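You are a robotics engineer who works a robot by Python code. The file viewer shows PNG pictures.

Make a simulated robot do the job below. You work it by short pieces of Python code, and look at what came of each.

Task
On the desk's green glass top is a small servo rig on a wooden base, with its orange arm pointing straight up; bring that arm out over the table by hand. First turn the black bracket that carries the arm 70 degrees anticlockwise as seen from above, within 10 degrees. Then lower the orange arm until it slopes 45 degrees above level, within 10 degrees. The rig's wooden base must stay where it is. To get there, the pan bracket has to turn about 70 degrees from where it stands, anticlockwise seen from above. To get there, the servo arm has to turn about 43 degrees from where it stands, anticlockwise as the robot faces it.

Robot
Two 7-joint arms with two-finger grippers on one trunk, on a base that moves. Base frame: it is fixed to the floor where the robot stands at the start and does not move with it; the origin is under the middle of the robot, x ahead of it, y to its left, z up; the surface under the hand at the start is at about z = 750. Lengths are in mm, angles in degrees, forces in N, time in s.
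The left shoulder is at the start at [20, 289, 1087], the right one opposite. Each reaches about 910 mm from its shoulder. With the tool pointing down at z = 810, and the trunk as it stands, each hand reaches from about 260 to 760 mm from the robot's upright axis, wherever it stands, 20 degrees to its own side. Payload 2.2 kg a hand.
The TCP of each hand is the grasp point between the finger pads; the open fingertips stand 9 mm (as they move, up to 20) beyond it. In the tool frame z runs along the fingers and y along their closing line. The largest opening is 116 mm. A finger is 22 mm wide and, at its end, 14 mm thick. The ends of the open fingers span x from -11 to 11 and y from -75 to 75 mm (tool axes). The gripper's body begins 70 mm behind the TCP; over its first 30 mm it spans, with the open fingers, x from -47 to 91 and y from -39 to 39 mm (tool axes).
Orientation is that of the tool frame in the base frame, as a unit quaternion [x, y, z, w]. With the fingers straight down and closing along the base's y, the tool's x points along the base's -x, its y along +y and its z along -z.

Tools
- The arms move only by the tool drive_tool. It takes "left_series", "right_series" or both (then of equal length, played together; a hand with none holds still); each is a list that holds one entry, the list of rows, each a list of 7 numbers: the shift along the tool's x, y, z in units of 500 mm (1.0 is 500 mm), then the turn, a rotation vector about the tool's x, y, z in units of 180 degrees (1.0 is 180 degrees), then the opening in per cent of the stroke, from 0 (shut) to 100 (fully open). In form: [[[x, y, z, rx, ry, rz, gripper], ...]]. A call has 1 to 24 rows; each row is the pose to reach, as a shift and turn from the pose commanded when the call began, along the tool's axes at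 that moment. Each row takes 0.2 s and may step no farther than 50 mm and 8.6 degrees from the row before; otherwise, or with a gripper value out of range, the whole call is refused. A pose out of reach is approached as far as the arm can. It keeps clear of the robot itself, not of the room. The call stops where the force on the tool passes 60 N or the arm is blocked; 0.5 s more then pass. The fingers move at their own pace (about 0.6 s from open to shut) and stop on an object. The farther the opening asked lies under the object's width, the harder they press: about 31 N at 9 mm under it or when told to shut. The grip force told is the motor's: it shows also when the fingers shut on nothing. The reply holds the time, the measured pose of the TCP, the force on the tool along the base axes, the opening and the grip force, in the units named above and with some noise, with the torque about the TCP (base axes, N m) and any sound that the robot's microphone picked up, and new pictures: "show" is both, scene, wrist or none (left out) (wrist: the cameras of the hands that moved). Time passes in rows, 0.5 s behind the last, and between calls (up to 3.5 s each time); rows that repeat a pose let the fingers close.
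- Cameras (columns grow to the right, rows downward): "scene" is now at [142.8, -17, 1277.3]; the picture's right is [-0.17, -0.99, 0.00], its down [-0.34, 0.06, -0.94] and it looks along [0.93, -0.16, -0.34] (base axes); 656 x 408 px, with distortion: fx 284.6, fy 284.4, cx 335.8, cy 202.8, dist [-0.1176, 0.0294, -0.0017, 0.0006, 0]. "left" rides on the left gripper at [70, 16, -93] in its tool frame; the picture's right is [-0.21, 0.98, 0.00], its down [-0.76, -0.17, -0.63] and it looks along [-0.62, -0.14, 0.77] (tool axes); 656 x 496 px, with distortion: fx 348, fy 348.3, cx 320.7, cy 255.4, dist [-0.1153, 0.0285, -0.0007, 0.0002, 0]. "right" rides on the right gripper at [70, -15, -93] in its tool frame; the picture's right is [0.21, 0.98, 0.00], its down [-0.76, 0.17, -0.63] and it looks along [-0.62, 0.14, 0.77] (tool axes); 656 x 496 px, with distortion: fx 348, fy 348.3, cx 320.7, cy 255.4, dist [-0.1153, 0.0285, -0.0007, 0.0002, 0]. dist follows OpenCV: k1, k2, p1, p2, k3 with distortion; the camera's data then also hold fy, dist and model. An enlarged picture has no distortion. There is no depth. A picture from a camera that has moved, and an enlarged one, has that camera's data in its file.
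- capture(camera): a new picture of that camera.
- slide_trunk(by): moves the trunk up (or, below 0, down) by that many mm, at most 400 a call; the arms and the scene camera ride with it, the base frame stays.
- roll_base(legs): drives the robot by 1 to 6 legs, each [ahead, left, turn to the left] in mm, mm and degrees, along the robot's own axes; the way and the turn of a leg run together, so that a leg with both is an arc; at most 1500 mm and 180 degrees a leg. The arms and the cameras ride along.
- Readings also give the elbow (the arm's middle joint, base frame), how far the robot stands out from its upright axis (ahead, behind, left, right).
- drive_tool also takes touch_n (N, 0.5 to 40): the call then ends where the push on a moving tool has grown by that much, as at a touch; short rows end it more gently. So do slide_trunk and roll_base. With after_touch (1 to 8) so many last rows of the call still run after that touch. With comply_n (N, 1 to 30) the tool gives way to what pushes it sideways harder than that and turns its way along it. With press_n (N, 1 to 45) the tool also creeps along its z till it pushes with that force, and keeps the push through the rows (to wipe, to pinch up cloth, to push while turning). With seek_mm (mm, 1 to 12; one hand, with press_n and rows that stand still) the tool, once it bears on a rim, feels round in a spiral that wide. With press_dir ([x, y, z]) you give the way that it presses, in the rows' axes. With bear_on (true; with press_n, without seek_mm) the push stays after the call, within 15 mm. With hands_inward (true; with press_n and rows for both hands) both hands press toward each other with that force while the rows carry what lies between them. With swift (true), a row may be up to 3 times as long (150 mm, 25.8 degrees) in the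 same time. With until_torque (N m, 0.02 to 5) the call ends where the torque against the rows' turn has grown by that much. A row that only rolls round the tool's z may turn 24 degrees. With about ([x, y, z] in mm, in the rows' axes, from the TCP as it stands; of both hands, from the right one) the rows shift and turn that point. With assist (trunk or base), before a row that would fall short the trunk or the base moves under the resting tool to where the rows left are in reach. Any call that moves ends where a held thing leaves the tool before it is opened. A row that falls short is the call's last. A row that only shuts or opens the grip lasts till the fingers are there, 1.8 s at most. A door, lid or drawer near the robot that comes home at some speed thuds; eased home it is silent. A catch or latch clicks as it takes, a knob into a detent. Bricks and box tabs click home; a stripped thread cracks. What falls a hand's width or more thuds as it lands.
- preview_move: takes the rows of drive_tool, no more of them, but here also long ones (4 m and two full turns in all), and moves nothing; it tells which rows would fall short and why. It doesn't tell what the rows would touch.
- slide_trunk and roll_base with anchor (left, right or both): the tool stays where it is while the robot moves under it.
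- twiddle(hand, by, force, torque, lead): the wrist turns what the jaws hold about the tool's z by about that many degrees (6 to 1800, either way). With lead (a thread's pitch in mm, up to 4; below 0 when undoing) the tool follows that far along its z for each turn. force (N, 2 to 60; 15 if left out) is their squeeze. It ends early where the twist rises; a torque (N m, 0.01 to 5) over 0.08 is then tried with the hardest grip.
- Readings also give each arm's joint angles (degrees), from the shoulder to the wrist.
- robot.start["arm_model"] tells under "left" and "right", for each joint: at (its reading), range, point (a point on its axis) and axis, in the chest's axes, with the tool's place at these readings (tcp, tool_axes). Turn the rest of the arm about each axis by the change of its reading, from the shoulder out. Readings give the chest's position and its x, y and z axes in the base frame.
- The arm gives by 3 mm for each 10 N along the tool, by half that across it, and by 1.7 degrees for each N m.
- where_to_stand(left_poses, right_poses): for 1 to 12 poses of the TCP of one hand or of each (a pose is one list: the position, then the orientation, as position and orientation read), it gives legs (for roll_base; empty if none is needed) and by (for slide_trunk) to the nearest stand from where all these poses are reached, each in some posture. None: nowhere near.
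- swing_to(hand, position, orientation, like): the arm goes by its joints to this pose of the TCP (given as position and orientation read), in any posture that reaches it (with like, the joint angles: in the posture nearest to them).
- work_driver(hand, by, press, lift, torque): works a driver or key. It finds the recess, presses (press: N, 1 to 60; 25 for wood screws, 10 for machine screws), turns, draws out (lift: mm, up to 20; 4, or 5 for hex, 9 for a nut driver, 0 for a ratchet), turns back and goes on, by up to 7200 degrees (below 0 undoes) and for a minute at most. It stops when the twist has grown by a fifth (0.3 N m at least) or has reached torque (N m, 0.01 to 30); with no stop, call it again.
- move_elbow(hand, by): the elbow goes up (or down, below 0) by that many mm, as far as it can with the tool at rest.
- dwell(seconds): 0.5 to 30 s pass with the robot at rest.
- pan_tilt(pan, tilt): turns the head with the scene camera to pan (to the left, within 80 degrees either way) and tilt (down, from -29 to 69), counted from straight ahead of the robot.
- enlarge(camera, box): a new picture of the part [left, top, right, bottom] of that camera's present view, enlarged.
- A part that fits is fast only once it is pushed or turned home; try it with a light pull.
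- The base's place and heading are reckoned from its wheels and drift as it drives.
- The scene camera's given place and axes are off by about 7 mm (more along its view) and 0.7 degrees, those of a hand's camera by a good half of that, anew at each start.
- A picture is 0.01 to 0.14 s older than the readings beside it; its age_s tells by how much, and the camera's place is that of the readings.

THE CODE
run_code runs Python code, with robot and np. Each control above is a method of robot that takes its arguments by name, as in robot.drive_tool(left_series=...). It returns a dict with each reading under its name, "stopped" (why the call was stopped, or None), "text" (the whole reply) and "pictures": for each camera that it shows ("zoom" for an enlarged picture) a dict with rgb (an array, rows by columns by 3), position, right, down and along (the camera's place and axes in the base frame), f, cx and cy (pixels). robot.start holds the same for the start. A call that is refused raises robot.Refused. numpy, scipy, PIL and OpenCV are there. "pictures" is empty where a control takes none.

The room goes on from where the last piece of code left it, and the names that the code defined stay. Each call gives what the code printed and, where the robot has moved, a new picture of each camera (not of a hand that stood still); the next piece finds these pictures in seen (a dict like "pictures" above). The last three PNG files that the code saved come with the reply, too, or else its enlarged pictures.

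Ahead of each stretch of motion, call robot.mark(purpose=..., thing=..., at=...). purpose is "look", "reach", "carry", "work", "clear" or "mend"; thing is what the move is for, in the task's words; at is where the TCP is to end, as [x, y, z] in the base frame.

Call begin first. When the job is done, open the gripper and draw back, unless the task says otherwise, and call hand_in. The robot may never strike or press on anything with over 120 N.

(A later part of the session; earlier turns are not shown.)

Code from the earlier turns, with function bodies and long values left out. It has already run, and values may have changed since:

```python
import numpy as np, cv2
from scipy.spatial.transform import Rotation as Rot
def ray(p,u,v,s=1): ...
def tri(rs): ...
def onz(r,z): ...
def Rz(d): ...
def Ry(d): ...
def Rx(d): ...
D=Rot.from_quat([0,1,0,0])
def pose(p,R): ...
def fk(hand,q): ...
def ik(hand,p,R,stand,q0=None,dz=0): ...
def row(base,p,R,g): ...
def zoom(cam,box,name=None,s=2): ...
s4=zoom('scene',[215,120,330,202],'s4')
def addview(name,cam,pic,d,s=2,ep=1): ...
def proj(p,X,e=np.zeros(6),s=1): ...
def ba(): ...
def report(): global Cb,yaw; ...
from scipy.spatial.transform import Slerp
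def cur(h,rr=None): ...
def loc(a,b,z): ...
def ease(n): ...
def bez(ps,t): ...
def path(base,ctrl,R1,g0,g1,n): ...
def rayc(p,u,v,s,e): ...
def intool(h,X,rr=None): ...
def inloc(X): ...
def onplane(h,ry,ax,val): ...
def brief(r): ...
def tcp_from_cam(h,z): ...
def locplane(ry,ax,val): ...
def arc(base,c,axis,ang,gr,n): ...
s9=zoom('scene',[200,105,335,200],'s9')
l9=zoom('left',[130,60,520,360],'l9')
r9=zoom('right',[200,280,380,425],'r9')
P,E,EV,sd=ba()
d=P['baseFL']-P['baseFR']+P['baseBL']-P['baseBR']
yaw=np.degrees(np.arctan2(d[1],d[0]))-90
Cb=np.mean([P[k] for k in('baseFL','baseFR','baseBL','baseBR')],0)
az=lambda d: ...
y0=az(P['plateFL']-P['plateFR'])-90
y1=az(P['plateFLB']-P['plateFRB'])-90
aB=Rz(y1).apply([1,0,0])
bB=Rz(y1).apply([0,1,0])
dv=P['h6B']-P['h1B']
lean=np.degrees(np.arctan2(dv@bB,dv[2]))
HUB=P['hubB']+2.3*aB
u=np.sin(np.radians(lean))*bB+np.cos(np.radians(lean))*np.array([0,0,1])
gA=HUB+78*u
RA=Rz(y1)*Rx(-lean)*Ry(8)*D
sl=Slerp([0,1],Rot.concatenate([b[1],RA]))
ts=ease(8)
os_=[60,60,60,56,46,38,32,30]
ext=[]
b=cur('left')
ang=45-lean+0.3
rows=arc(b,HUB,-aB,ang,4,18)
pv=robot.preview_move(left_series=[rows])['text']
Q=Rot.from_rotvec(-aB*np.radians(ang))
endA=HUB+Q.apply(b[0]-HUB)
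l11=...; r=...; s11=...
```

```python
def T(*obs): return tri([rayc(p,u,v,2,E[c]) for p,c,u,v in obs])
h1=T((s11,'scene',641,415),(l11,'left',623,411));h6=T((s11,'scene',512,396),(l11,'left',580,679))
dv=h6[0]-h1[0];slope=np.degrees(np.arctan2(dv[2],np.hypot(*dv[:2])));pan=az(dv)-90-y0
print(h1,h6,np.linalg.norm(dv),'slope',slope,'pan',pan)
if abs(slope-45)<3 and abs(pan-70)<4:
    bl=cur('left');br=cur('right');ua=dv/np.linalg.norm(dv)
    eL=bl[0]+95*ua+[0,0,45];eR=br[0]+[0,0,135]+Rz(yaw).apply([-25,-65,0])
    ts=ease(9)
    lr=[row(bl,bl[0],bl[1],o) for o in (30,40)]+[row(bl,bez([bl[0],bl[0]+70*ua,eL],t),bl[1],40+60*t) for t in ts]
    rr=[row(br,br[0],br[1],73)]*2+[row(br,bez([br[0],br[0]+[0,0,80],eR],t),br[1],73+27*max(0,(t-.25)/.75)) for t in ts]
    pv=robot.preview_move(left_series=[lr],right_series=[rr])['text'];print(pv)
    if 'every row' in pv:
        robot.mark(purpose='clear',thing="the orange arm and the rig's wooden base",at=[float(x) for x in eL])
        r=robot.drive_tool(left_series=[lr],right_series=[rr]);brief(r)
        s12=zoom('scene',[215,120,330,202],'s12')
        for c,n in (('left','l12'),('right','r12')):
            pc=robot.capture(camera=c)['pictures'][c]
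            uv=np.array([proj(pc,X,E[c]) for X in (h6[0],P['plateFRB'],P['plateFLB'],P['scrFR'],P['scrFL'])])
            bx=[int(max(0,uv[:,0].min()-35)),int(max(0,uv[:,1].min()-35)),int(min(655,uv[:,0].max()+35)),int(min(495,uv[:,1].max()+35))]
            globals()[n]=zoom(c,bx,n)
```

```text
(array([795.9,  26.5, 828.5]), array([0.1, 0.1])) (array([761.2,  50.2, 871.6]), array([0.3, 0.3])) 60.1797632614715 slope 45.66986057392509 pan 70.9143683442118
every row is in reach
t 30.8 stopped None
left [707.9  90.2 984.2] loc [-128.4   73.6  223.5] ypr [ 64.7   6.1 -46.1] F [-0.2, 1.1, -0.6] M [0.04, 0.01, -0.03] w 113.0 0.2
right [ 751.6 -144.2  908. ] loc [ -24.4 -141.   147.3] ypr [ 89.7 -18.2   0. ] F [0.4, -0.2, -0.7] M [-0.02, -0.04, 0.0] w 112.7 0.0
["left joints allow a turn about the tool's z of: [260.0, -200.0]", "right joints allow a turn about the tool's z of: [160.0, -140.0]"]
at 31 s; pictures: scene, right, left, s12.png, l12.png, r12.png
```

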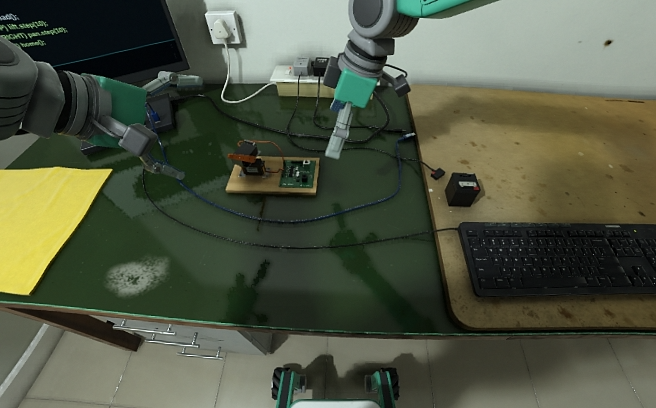

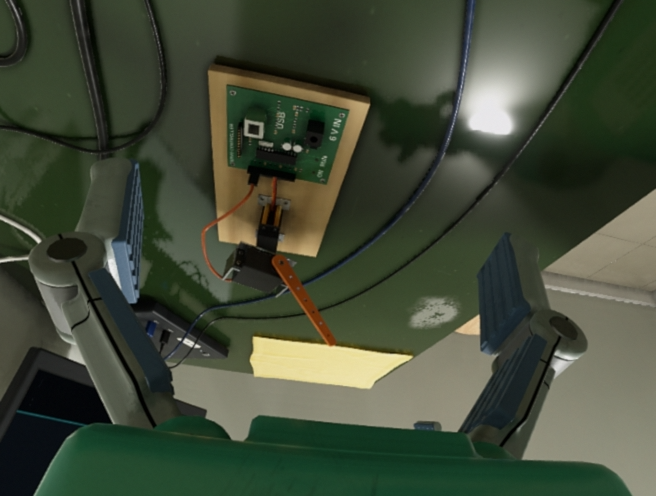

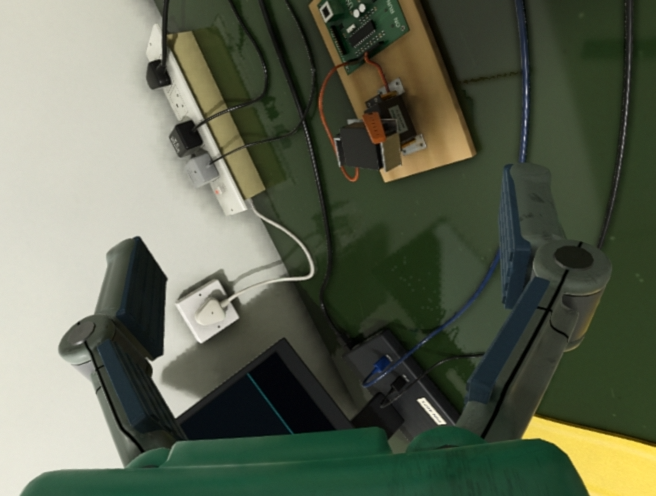

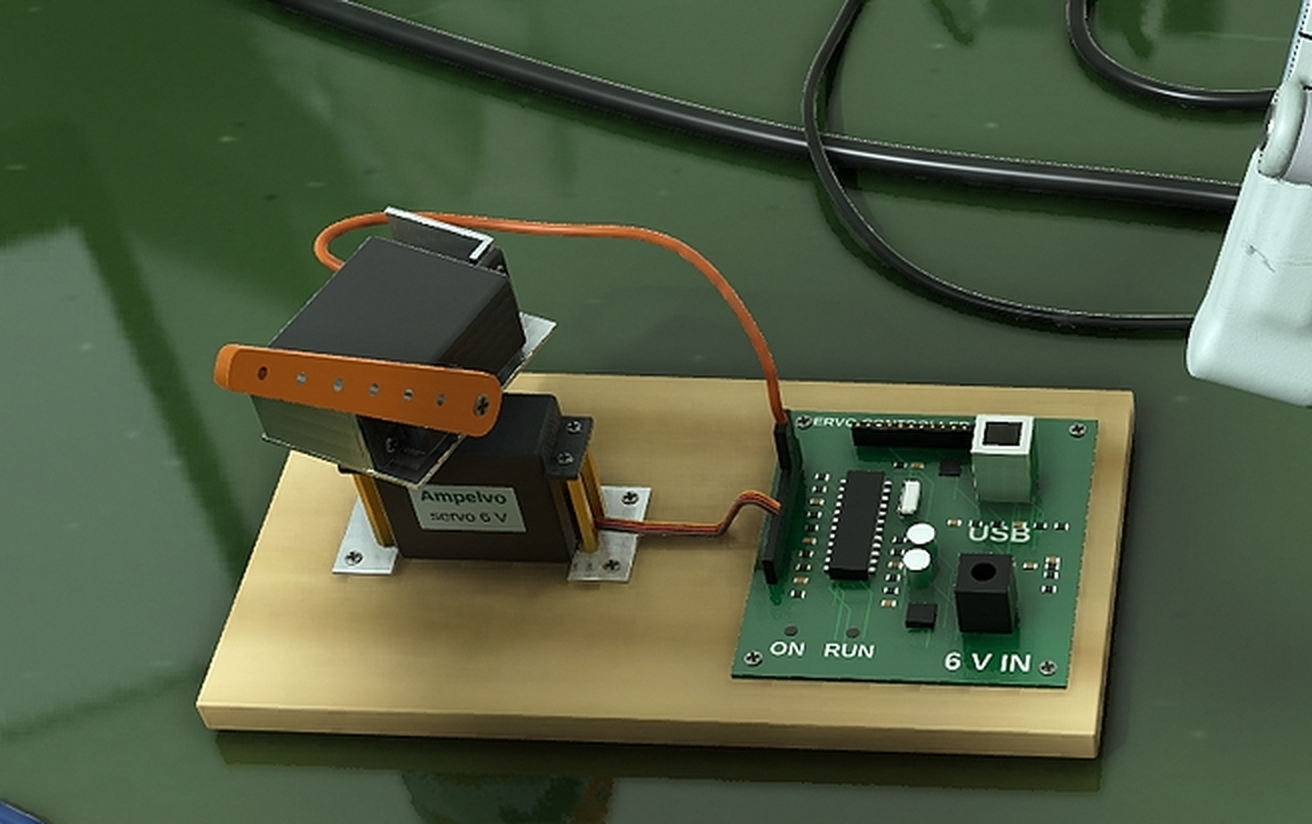

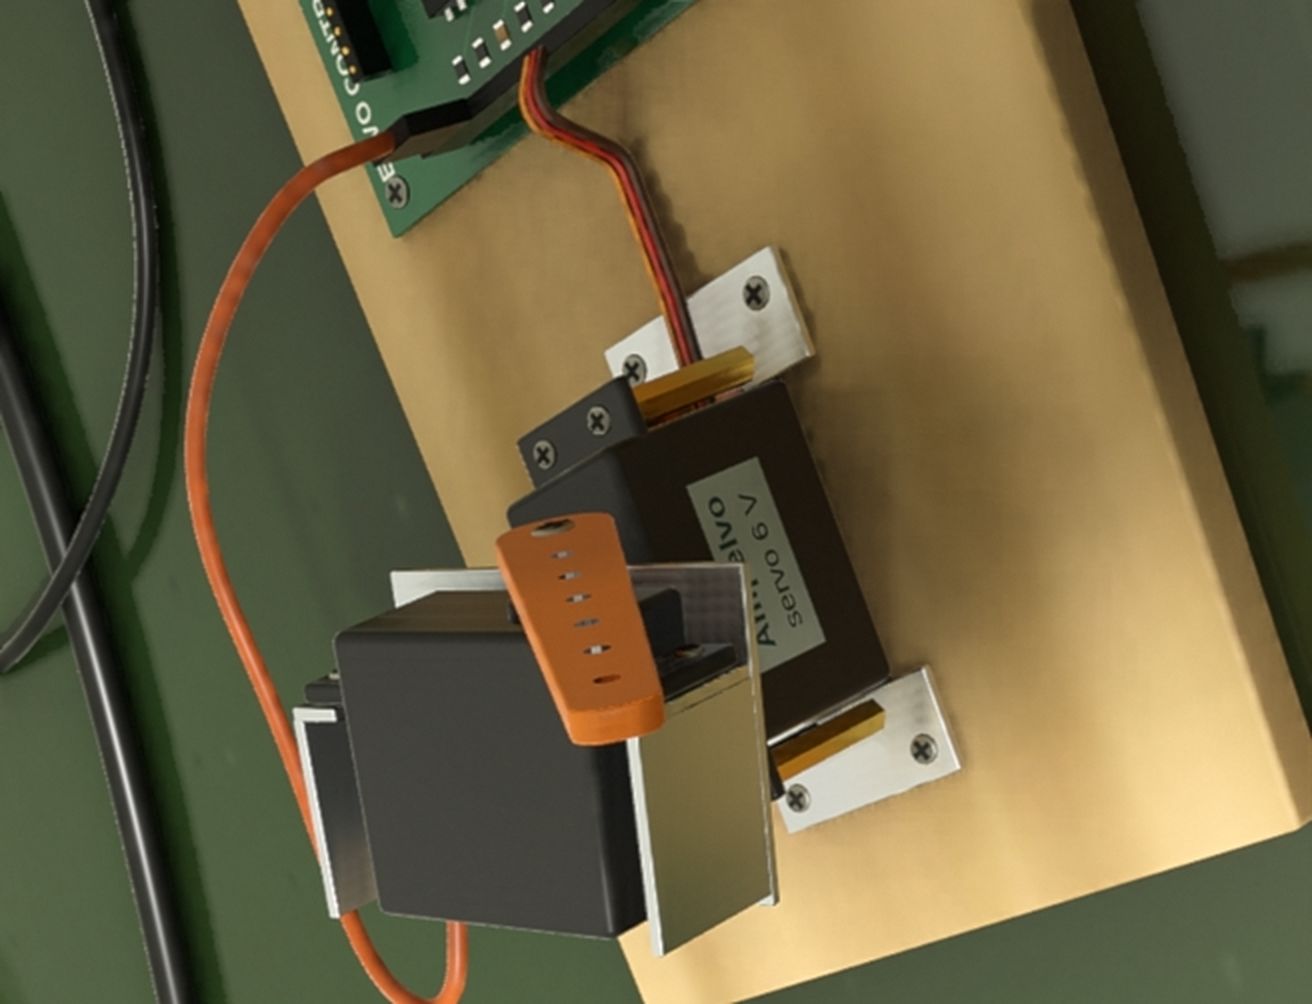

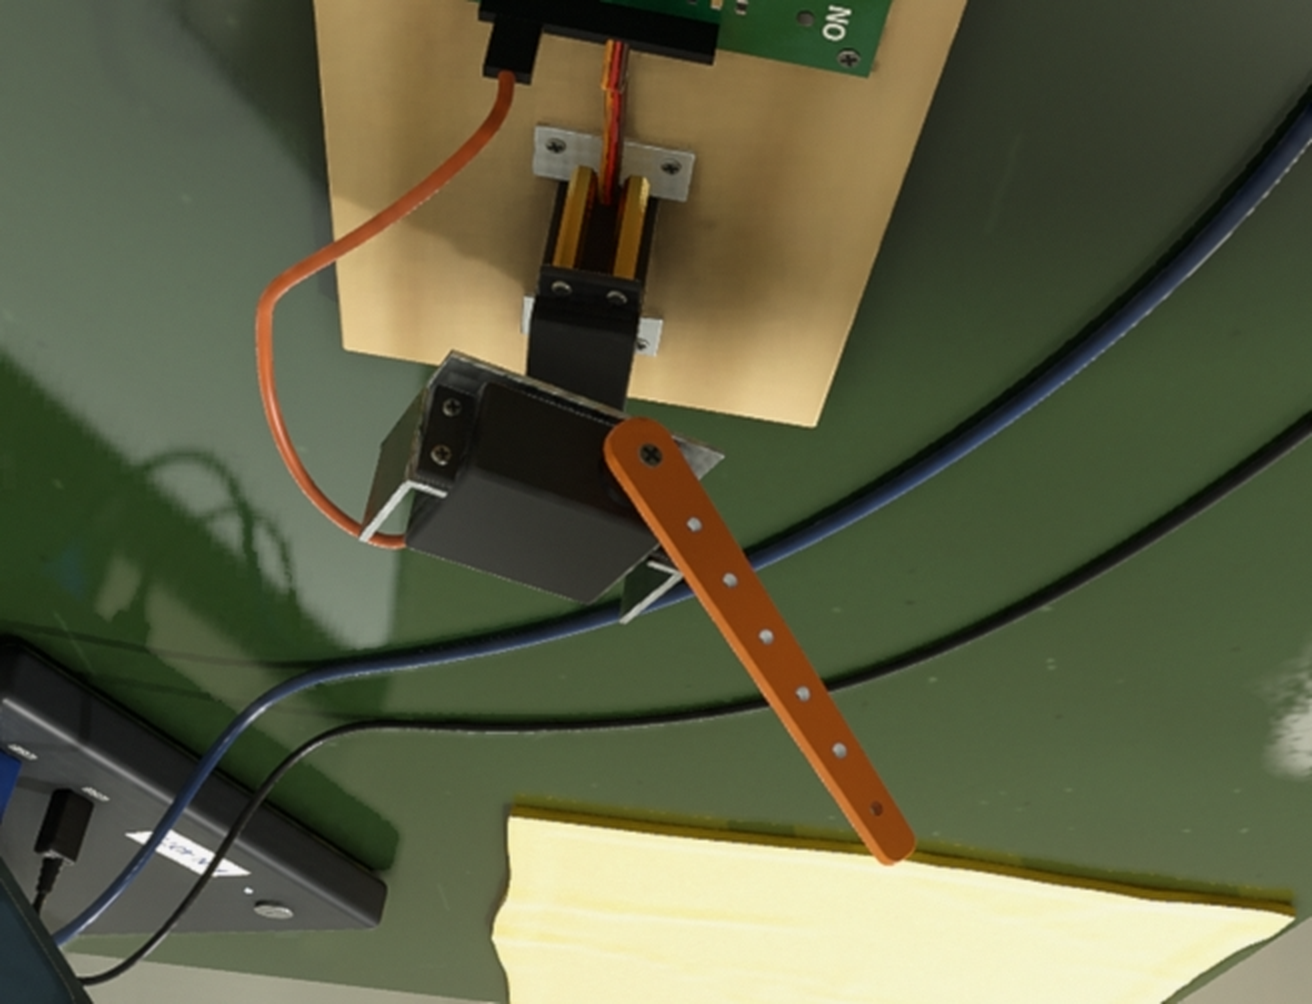

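```python
def T3(a,b,c): return T((s12,'scene',*a),(l12,'left',*b),(r12,'right',*c))[0]
dv=T3((262,373),(606,680),(877,808))-T3((441,400),(561,555),(694,524))
print('slope',np.degrees(np.arctan2(dv[2],np.hypot(*dv[:2]))),'pan by arm',az(dv)-90-y0)
print('pan by plate',az(T3((419,486),(742,568),(724,457))-T3((557,323),(391,574),(452,357)))-90-y0)
print('base screws moved',T3((612,566),(755,293),(671,166))-P['scrFR'],T3((354,557),(923,748),(641,344))-P['scrFL'])
print('corners',[onz(ray(s12,*a,2),761)-onz(ray(s4,*b,2),761) for a,b in (((196,704),(193,702)),((1134,391),(1130,391)))])
```

```text
slope 45.73982261784508 pan by arm 70.23420791100423
pan by plate 70.00725780299166
base screws moved [-0.   0.1 -2.1] [-0.4  0.4 -1.9]
corners [array([-0.7,  0.3,  0. ]), array([0.1, 0.1, 0. ])]
at 31 s; pictures: none, as the robot has not moved
```

Request:
hand_in()

```text
Handed in.
```

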